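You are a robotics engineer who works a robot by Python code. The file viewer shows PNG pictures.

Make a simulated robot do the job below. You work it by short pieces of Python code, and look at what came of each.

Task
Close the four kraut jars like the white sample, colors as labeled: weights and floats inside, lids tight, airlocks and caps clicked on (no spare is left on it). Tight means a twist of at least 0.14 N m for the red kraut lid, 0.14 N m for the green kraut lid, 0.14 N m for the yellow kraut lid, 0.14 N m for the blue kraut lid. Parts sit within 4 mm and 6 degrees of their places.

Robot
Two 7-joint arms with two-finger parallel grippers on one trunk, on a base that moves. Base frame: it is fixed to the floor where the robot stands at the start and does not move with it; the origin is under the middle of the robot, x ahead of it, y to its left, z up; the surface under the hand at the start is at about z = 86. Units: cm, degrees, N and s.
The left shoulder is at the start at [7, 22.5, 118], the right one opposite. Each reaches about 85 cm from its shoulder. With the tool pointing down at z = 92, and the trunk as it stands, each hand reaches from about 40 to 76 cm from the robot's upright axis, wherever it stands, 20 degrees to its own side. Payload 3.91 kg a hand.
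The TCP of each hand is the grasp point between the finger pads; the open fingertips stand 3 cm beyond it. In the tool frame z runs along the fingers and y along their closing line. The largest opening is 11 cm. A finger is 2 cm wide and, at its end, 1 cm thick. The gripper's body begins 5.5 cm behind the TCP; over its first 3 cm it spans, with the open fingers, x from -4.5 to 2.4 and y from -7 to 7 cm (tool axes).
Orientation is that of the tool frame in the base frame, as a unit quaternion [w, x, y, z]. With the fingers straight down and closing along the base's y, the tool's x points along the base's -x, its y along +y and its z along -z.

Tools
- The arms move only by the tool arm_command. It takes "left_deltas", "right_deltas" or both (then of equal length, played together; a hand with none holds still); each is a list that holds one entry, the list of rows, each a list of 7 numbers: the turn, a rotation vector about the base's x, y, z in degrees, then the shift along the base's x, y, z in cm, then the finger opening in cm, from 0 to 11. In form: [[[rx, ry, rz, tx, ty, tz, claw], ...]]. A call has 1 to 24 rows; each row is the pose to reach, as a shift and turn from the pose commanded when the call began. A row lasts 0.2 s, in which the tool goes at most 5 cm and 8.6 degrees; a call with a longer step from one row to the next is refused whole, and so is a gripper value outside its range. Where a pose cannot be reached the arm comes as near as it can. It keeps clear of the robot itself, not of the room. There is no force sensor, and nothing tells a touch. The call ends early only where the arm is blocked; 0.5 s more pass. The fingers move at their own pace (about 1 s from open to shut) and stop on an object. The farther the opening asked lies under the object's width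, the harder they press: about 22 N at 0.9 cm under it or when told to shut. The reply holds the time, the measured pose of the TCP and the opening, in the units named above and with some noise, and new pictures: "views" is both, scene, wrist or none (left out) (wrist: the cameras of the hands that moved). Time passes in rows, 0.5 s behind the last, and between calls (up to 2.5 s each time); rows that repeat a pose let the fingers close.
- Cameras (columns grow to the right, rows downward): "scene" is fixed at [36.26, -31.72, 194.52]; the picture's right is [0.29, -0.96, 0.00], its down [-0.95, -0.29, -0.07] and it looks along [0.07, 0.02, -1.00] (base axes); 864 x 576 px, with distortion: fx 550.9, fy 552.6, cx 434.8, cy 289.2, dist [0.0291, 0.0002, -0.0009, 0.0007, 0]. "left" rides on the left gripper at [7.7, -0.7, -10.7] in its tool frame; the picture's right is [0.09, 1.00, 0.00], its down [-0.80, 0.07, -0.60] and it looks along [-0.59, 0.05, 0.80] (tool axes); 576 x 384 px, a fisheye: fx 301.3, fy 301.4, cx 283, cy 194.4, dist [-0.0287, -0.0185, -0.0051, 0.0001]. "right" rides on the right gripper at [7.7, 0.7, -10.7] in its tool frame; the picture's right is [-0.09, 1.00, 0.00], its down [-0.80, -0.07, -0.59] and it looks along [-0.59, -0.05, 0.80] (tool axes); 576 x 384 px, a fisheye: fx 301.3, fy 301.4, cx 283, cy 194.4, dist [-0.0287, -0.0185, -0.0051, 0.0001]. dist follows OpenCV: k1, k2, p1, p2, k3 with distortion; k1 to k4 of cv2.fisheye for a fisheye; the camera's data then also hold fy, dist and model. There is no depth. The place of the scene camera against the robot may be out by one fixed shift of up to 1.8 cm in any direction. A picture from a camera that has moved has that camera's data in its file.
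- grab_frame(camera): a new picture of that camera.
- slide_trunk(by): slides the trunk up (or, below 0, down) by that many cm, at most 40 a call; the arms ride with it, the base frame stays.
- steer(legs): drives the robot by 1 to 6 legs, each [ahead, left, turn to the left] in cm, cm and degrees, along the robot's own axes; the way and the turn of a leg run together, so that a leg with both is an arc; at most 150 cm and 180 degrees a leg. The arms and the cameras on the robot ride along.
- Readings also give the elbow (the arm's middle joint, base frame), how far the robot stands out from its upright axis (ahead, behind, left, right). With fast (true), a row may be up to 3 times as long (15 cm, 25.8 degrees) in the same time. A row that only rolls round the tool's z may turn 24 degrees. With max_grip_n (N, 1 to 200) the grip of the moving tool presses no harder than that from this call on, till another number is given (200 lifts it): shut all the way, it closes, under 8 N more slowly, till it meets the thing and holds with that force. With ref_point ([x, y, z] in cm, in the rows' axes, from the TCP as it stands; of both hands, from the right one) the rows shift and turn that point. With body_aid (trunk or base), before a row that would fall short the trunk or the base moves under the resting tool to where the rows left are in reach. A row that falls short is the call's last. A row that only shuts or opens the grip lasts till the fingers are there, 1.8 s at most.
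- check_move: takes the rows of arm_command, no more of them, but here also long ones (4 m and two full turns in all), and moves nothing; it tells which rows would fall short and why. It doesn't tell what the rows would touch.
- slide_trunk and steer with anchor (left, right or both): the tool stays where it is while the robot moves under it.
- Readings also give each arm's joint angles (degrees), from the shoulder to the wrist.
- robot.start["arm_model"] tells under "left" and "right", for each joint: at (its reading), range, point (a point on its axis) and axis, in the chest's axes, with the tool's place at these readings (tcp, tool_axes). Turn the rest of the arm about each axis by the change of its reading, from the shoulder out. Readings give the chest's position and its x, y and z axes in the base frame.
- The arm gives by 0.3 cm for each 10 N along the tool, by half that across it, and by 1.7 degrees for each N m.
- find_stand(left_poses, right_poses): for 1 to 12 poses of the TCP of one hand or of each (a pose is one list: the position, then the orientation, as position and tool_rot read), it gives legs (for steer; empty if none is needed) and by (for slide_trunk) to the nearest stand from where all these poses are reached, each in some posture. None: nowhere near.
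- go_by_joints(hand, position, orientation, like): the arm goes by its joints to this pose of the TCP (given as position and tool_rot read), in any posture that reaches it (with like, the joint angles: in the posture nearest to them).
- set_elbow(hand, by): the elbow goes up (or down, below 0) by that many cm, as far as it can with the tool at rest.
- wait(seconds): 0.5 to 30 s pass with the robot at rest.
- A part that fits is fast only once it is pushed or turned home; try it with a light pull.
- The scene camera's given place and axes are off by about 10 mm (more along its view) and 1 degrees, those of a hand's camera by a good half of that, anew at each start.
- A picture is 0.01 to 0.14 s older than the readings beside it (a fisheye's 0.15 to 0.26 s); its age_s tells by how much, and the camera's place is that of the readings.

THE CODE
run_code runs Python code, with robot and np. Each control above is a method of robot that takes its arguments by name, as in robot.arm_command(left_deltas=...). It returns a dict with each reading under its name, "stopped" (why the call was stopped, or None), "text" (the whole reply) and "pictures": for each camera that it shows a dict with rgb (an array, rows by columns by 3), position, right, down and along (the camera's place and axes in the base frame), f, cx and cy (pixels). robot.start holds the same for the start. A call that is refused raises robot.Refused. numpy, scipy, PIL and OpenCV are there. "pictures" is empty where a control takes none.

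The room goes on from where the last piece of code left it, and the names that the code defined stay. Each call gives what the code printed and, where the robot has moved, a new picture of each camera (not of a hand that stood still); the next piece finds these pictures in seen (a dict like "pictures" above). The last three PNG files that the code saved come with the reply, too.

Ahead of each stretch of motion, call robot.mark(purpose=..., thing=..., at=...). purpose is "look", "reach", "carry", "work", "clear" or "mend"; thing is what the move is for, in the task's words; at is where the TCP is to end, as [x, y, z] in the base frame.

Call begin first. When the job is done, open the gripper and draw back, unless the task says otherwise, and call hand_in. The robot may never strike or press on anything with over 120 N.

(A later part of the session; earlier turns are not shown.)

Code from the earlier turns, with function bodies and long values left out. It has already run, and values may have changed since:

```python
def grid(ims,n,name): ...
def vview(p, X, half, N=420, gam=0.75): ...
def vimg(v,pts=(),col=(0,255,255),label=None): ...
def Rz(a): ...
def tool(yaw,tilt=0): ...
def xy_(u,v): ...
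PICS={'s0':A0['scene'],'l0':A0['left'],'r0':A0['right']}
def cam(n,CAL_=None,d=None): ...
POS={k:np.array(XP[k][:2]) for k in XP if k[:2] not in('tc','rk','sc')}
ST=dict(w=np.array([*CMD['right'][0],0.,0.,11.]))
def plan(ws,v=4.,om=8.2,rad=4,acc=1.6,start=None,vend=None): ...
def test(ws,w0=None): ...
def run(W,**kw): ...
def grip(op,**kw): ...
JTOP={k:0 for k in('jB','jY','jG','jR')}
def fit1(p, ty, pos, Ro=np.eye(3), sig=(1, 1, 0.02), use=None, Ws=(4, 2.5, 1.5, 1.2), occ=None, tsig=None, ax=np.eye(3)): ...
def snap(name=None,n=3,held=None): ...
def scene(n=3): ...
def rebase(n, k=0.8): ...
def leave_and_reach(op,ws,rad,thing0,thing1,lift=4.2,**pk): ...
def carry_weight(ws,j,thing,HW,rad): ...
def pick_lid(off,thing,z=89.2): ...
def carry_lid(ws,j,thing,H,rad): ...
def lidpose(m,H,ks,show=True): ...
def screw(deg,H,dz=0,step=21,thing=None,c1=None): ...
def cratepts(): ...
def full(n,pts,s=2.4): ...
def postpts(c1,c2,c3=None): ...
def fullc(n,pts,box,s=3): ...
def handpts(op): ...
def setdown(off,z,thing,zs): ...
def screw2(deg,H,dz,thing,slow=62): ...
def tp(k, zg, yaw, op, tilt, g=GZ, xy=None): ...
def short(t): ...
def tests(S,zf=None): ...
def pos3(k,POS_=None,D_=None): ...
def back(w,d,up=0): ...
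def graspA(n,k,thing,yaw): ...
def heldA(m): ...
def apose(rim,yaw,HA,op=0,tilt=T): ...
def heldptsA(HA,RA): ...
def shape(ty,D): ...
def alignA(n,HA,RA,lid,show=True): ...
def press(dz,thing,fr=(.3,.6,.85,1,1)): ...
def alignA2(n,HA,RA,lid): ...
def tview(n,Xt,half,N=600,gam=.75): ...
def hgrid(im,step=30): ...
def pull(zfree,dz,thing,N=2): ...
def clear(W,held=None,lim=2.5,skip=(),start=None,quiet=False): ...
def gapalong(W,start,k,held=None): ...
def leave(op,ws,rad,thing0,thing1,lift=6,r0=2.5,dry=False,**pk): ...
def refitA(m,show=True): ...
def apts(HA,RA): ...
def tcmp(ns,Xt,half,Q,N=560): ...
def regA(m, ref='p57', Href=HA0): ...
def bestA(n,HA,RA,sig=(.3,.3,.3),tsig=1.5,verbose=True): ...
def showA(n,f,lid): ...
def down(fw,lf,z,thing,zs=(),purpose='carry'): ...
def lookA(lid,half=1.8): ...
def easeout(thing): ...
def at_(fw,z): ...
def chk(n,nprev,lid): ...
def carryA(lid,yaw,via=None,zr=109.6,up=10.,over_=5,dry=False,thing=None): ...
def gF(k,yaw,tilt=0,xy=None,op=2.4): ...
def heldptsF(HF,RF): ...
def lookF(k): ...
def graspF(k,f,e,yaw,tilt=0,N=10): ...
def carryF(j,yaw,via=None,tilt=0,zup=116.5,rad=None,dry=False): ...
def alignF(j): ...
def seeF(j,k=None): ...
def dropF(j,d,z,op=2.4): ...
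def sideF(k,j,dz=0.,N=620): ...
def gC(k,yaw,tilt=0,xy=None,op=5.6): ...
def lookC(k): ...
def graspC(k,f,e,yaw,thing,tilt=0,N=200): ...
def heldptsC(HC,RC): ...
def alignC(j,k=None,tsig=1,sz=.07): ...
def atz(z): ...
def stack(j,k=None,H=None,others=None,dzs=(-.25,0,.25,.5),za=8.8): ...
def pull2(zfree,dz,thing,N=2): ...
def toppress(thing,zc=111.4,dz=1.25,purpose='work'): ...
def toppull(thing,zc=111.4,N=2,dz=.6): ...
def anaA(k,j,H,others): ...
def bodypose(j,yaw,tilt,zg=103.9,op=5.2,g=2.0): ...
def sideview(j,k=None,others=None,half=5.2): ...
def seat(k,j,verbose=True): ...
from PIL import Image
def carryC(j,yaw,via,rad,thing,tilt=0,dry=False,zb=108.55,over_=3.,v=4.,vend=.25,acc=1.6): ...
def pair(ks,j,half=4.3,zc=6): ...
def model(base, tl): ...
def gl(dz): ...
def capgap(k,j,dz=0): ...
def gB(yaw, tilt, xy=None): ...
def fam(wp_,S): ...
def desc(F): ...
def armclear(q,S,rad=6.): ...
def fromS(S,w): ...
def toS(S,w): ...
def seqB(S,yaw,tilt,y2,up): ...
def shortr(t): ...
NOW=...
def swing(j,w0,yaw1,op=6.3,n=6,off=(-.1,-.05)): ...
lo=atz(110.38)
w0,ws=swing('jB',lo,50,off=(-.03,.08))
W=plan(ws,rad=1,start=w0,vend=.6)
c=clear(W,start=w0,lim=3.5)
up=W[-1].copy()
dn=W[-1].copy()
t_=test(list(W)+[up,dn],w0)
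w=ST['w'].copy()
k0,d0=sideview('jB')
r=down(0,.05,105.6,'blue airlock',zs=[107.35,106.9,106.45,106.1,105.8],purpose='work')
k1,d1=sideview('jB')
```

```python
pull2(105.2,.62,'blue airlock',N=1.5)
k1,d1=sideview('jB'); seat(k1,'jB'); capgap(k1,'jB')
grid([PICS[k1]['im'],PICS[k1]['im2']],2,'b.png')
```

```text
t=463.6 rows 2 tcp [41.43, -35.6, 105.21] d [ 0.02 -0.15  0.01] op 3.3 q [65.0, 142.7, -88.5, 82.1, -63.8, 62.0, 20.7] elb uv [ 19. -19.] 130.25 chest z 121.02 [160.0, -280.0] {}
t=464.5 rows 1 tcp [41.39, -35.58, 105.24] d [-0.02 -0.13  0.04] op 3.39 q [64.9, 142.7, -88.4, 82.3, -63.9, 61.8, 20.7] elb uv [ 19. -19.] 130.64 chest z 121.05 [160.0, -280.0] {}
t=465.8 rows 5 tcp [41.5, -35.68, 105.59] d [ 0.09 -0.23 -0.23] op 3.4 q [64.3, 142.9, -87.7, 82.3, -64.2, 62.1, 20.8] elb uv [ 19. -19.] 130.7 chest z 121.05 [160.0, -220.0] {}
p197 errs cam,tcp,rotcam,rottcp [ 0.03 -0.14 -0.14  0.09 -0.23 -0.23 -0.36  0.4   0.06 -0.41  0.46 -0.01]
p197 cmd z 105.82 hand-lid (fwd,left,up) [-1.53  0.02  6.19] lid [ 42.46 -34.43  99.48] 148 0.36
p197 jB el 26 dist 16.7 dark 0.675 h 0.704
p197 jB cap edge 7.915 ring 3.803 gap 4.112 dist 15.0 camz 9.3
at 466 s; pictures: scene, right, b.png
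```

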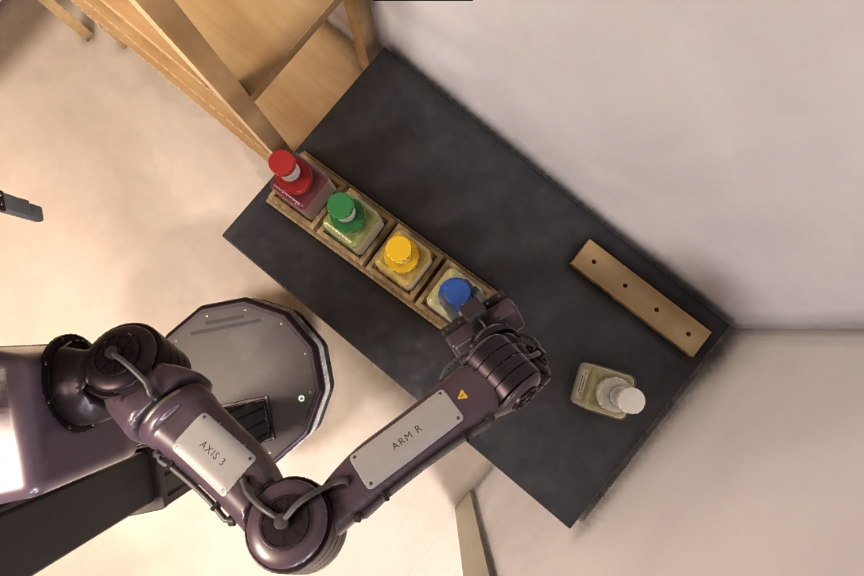

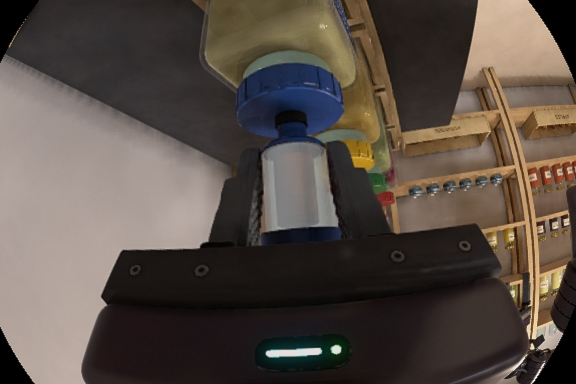

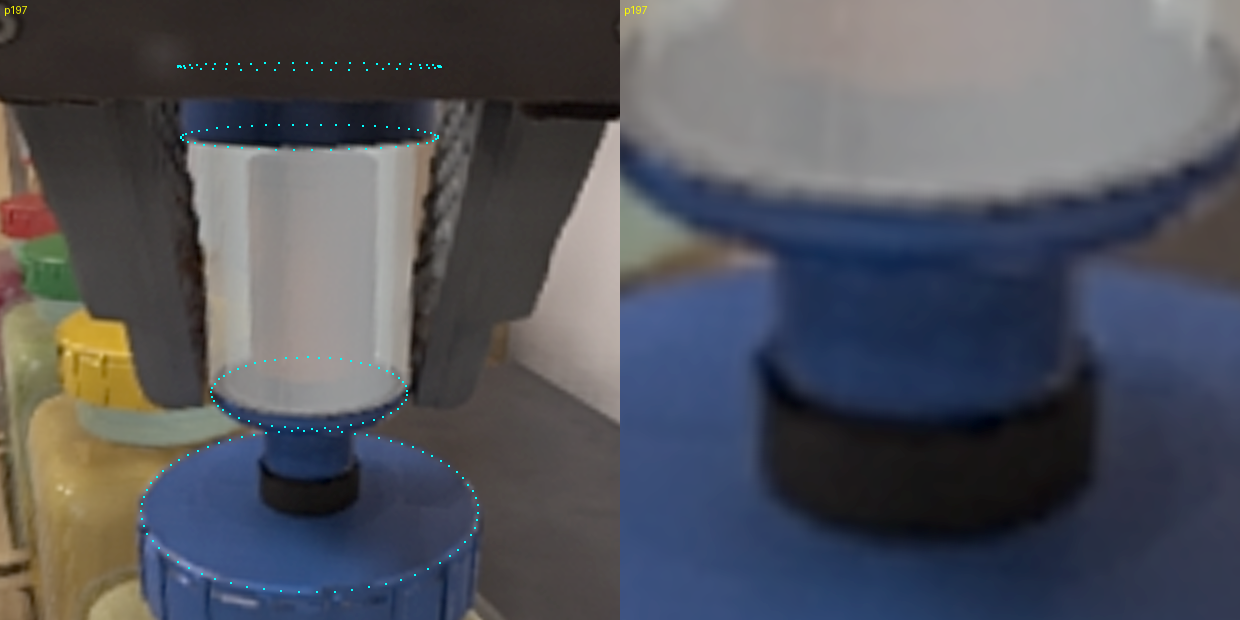

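```python
w=ST['w'].copy(); w[5]=7.5
a=w.copy(); a[:3]-=tool(w[3],w[4])@[0,0,7.]
for u_,v_,z_,yaw,tilt in((42,-22,113,35,45),(40,-22,112,30,45),(43,-24,113,40,45),(44,-25,113,45,45),(41,-23,114,45,42)):
    e=np.array([*xy_(u_,v_),z_,yaw,tilt,9]); W=plan([a,e],rad=[4],start=w,vend=.8); print(u_,v_,z_,yaw,tilt); clear(W,start=w,lim=4); print(test(list(W),w)[:150])
```

```text
42 -22 113 35 45
rows 7 clearances {'finger-jB': (1.5, 1.7), 'body-jB': (3.3, 0.0)}
right hand would fall short: row 4, 5, 6, 7 (row 4: joint 2, 5 at its end (1 is at the shoulder); short by 1.1 cm and 2.0 degrees; the last pose is in
40 -22 112 30 45
rows 7 clearances {'finger-jB': (1.5, 1.7), 'body-jB': (3.3, 0.0)}
right hand would fall short: row 4, 5, 6, 7 (row 4: joint 2, 5 at its end (1 is at the shoulder); short by 2.3 cm and 4.0 degrees; the last pose is in
43 -24 113 40 45
rows 7 clearances {'finger-jB': (1.5, 1.7), 'body-jB': (3.3, 0.0)}
right hand would fall short: row 5, 6, 7 (row 5: joint 2, 5 at its end (1 is at the shoulder); short by 1.7 cm and 2.0 degrees; the last pose is in re
44 -25 113 45 45
rows 7 clearances {'finger-jB': (1.5, 1.7), 'body-jB': (3.3, 0.0)}
every row is in reach
41 -23 114 45 42
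rows 7 clearances {'finger-jB': (1.5, 1.7), 'body-jB': (3.3, 0.0)}
right hand would fall short: row 5, 6, 7 (row 5: joint 2, 5 at its end (1 is at the shoulder); short by 3.1 cm and 2.0 degrees; the last pose is in re
at 466 s; pictures: scene
```

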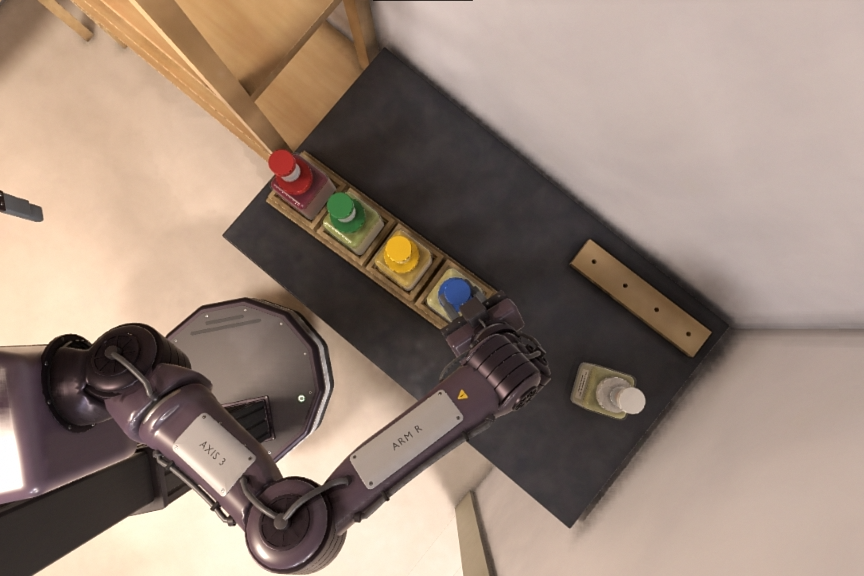

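```python
e=np.array([*xy_(44.5,-27),114,50,45,10]); W=plan([a,e],rad=[4],start=w,vend=.8); c=clear(W,start=w,lim=4); t_=test(list(W),w); print(t_)
if t_.startswith('every'):
    robot.mark(purpose='clear',thing='blue airlock',at=[round(float(x),1) for x in e[:3]]); grip(7.5,max_grip_n=200)
    k=snap(); seat(k,'jB'); capgap(k,'jB')
    r=run(W); print(armclear(r['right_joint angles'],NOW)[0]); clear([e],lim=12)
    k=snap()
    for j in('jB','jY','jG','jR'):
        try: seat(k,j)
        except Exception as ex: print(j,ex)
    vimg(vview(cam(k),pos3('lidY@')+[0,0,3],15,1200)).save('a.png')
    sk=scene(); Image.fromarray(np.clip(PICS[sk]['rgb'],0,255).astype(np.uint8)).resize((1728,1152),Image.LANCZOS).save('b.png')
    for j in 'RGYB':
        c0=pos3('lid'+j+'@')+[0,0,7.88]; f_=fit1(cam(sk),'cap',c0,sig=(.6,.6,.01),Ws=(3,2,1.2)); print(j,np.round(f_['pos']-pos3('lid'+j+'@'),2),f_['n'],round(f_['med'],2))
```

```text
rows 7 clearances {'finger-jB': (1.5, 1.7), 'body-jB': (3.3, 0.0)}
every row is in reach
t=467.0 rows 1 tcp [41.36, -35.6, 105.66] d [-0.05 -0.15 -0.16] op 7.45 q [64.2, 142.9, -87.6, 82.3, -64.3, 62.1, 20.9] elb uv [ 19. -19.] 130.84 chest z 121.13 [160.0, -220.0] {}
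p198 errs cam,tcp,rotcam,rottcp [ 0.02 -0.01  0.07 -0.05 -0.15 -0.16 -0.45  0.55  0.06 -0.41  0.46 -0.01]
p198 jB el 27 dist 16.8 dark 0.668 h 0.698
p198 jB cap edge 7.892 ring 3.785 gap 4.107 dist 15.0 camz 9.5
t=470.0 rows 7 tcp [30.87, -42.06, 113.74] d [ 0.02 -0.14 -0.26] op 9.98 q [41.3, 145.0, -103.6, 66.6, -56.0, 97.2, 5.5] elb uv [ 21. -15.] 138.12 chest z 121.13 [130.0, -180.0] {}
{}
rows 1 clearances {'finger-jB': (9.3, 0.0)}
p199 errs cam,tcp,rotcam,rottcp [ 0.14 -0.11 -0.14  0.02 -0.14 -0.26 -0.21  0.25 -0.24 -0.21  0.31 -0.09]
p199 jB el 29 dist 31.1 dark 0.648 h 0.684
p199 jY el 22 dist 40.4 dark 0.627 h 0.636
p199 jG el 17 dist 50.5 dark 0.585 h 0.582
p199 jR el 14 dist 61.3 dark 0.672 h 0.668
R [0.05 0.   7.88] 45 0.25
G [ 0.06 -0.02  7.88] 47 0.3
Y [-0.    0.04  7.88] 48 0.21
B [-0.06  0.01  7.88] 47 0.2
at 470 s; pictures: scene, right, a.png, b.png
```

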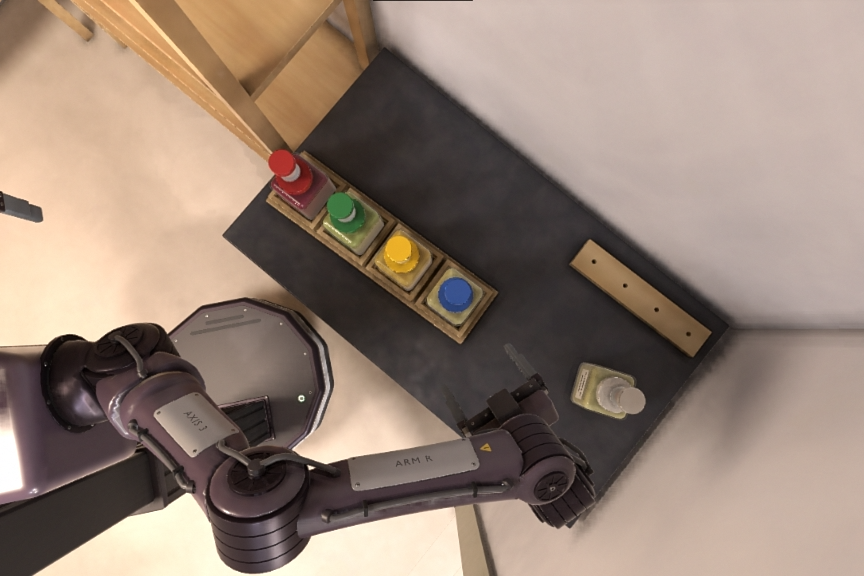

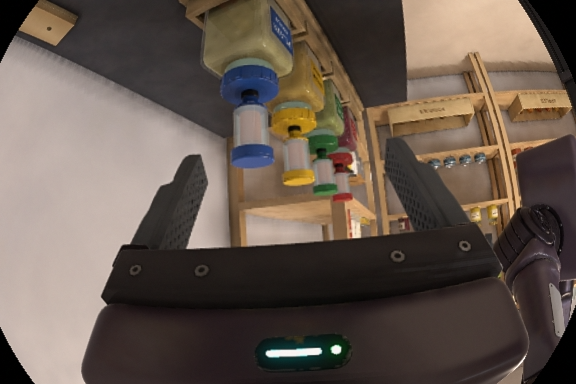

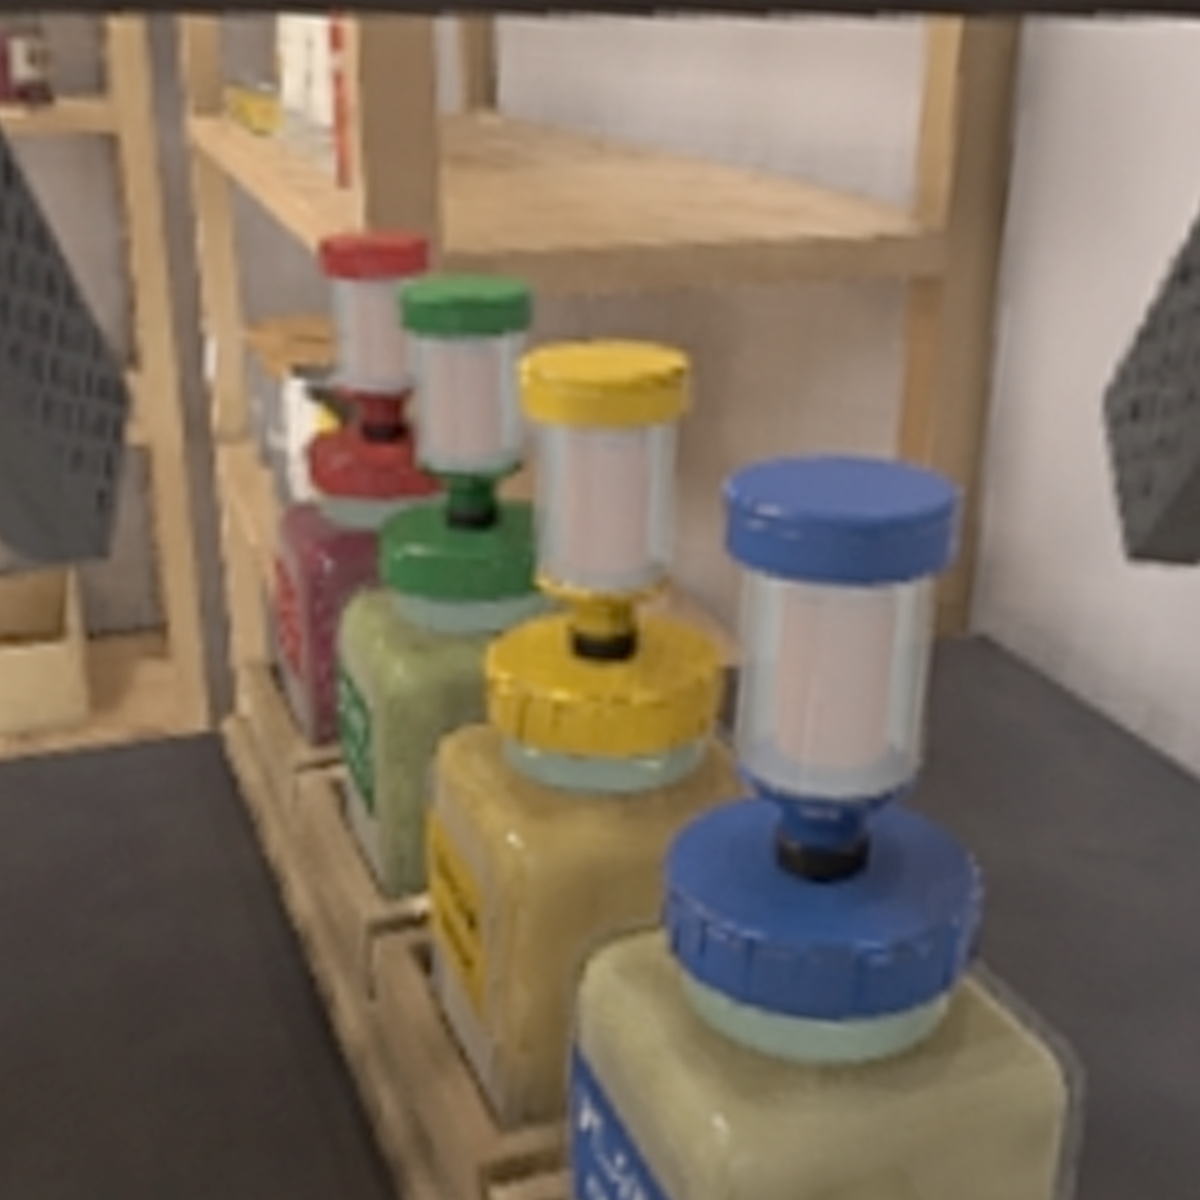

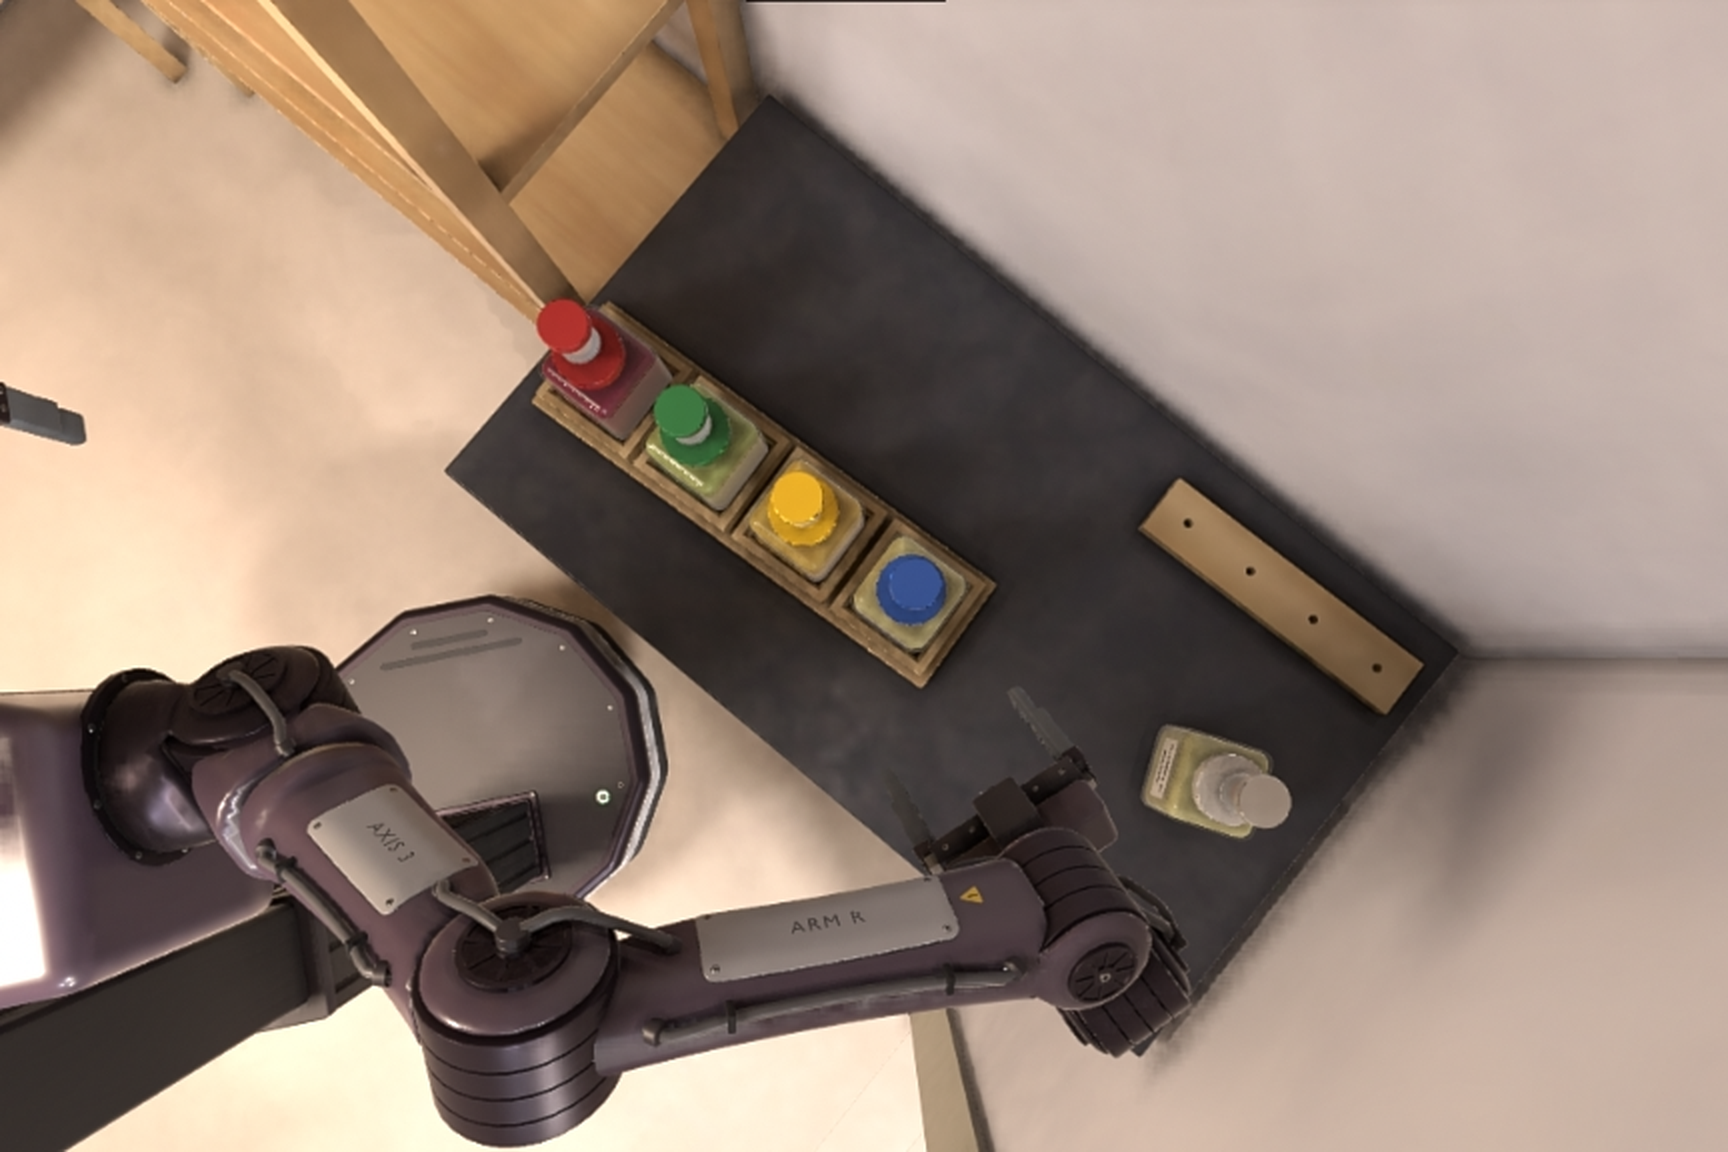

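```python
s0=robot.start['pictures']['scene']['rgb']; s1_=robot.grab_frame(camera='scene')['pictures']['scene']['rgb']
box=(200,30,760,540)
grid([Image.fromarray(x).crop(box).resize((952,867),Image.LANCZOS) for x in(s0,s1_)],2,'a.png')
for j in('jB','jY','jG','jR'): capgap(k,j)
lp=robot.grab_frame(camera='left')['pictures']['left']
Image.fromarray(lp['rgb'][:200,:200][::-1,::-1]).resize((1000,1000),Image.LANCZOS).save('b.png')
```

```text
p199 jB cap edge 7.872 ring 3.768 gap 4.104 dist 27.2 camz 16.8
p199 jY cap edge 7.860 ring 3.681 gap 4.179 dist 37.5 camz 16.8
p199 jG cap edge 7.926 ring 3.742 gap 4.185 dist 48.3 camz 16.8
p199 jR cap edge 7.849 ring 3.750 gap 4.099 dist 59.5 camz 16.8
at 470 s; pictures: a.png, b.png
```

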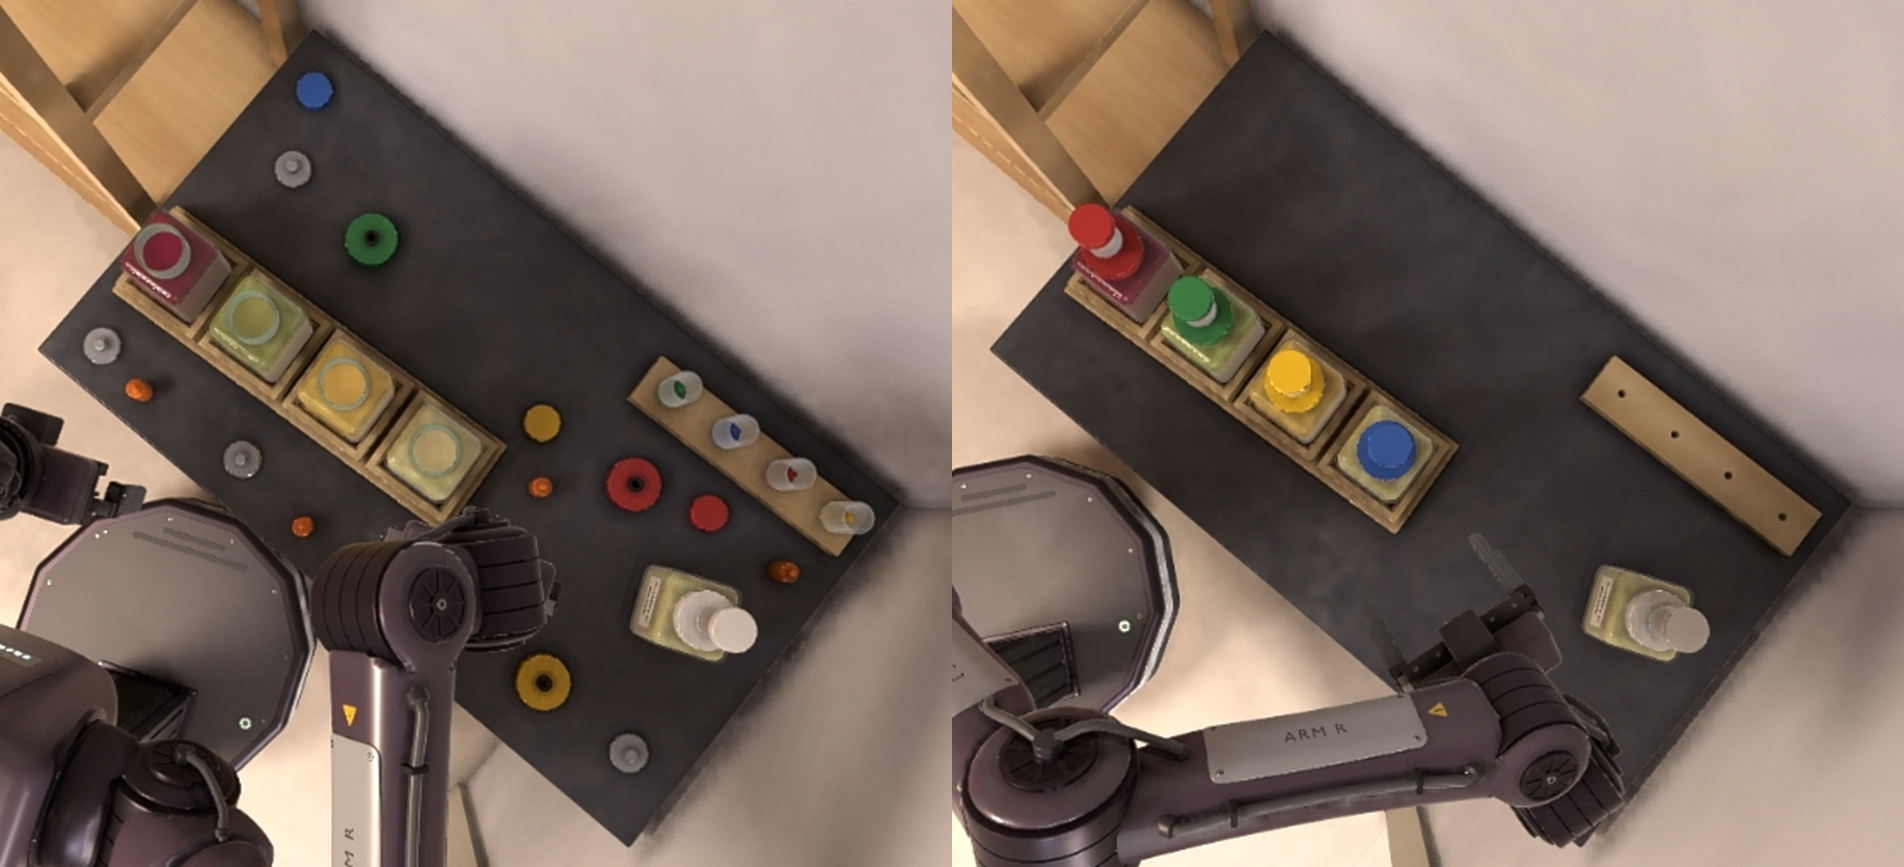

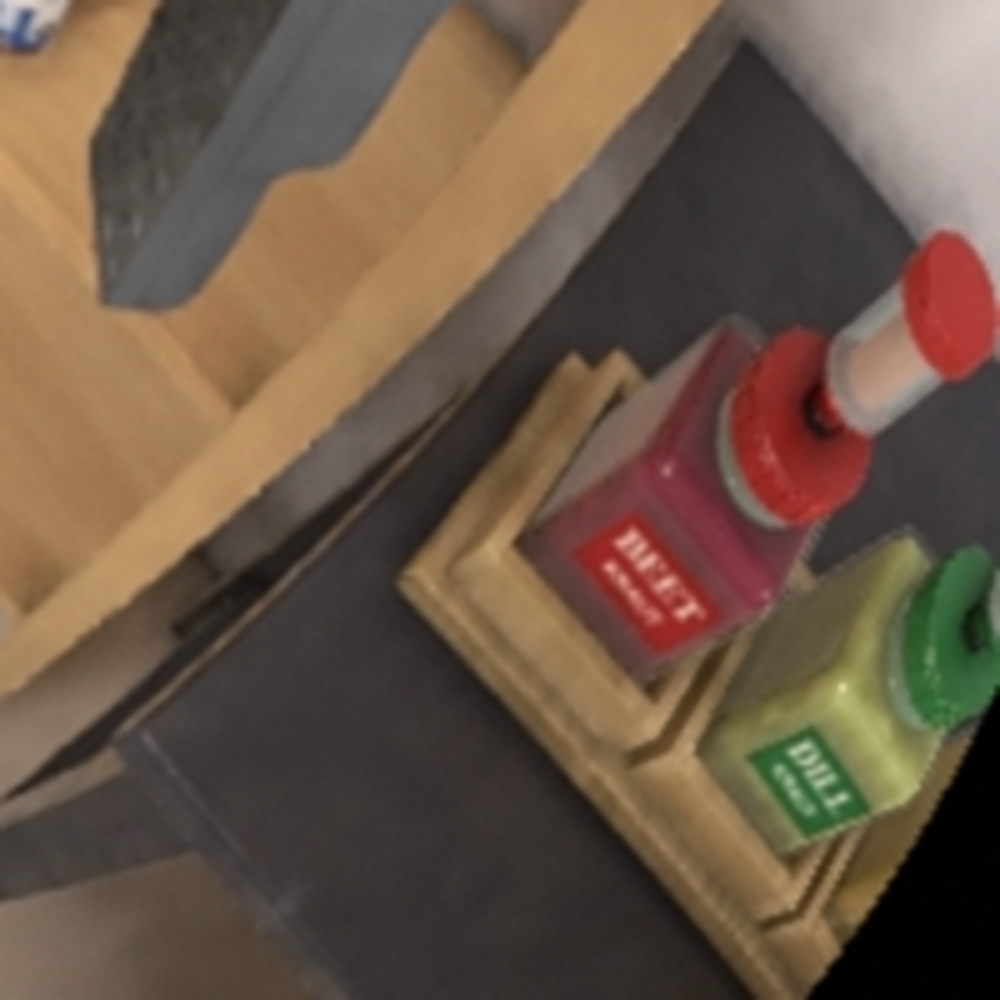

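Request:
hand_in()

```text
Handed in.
```

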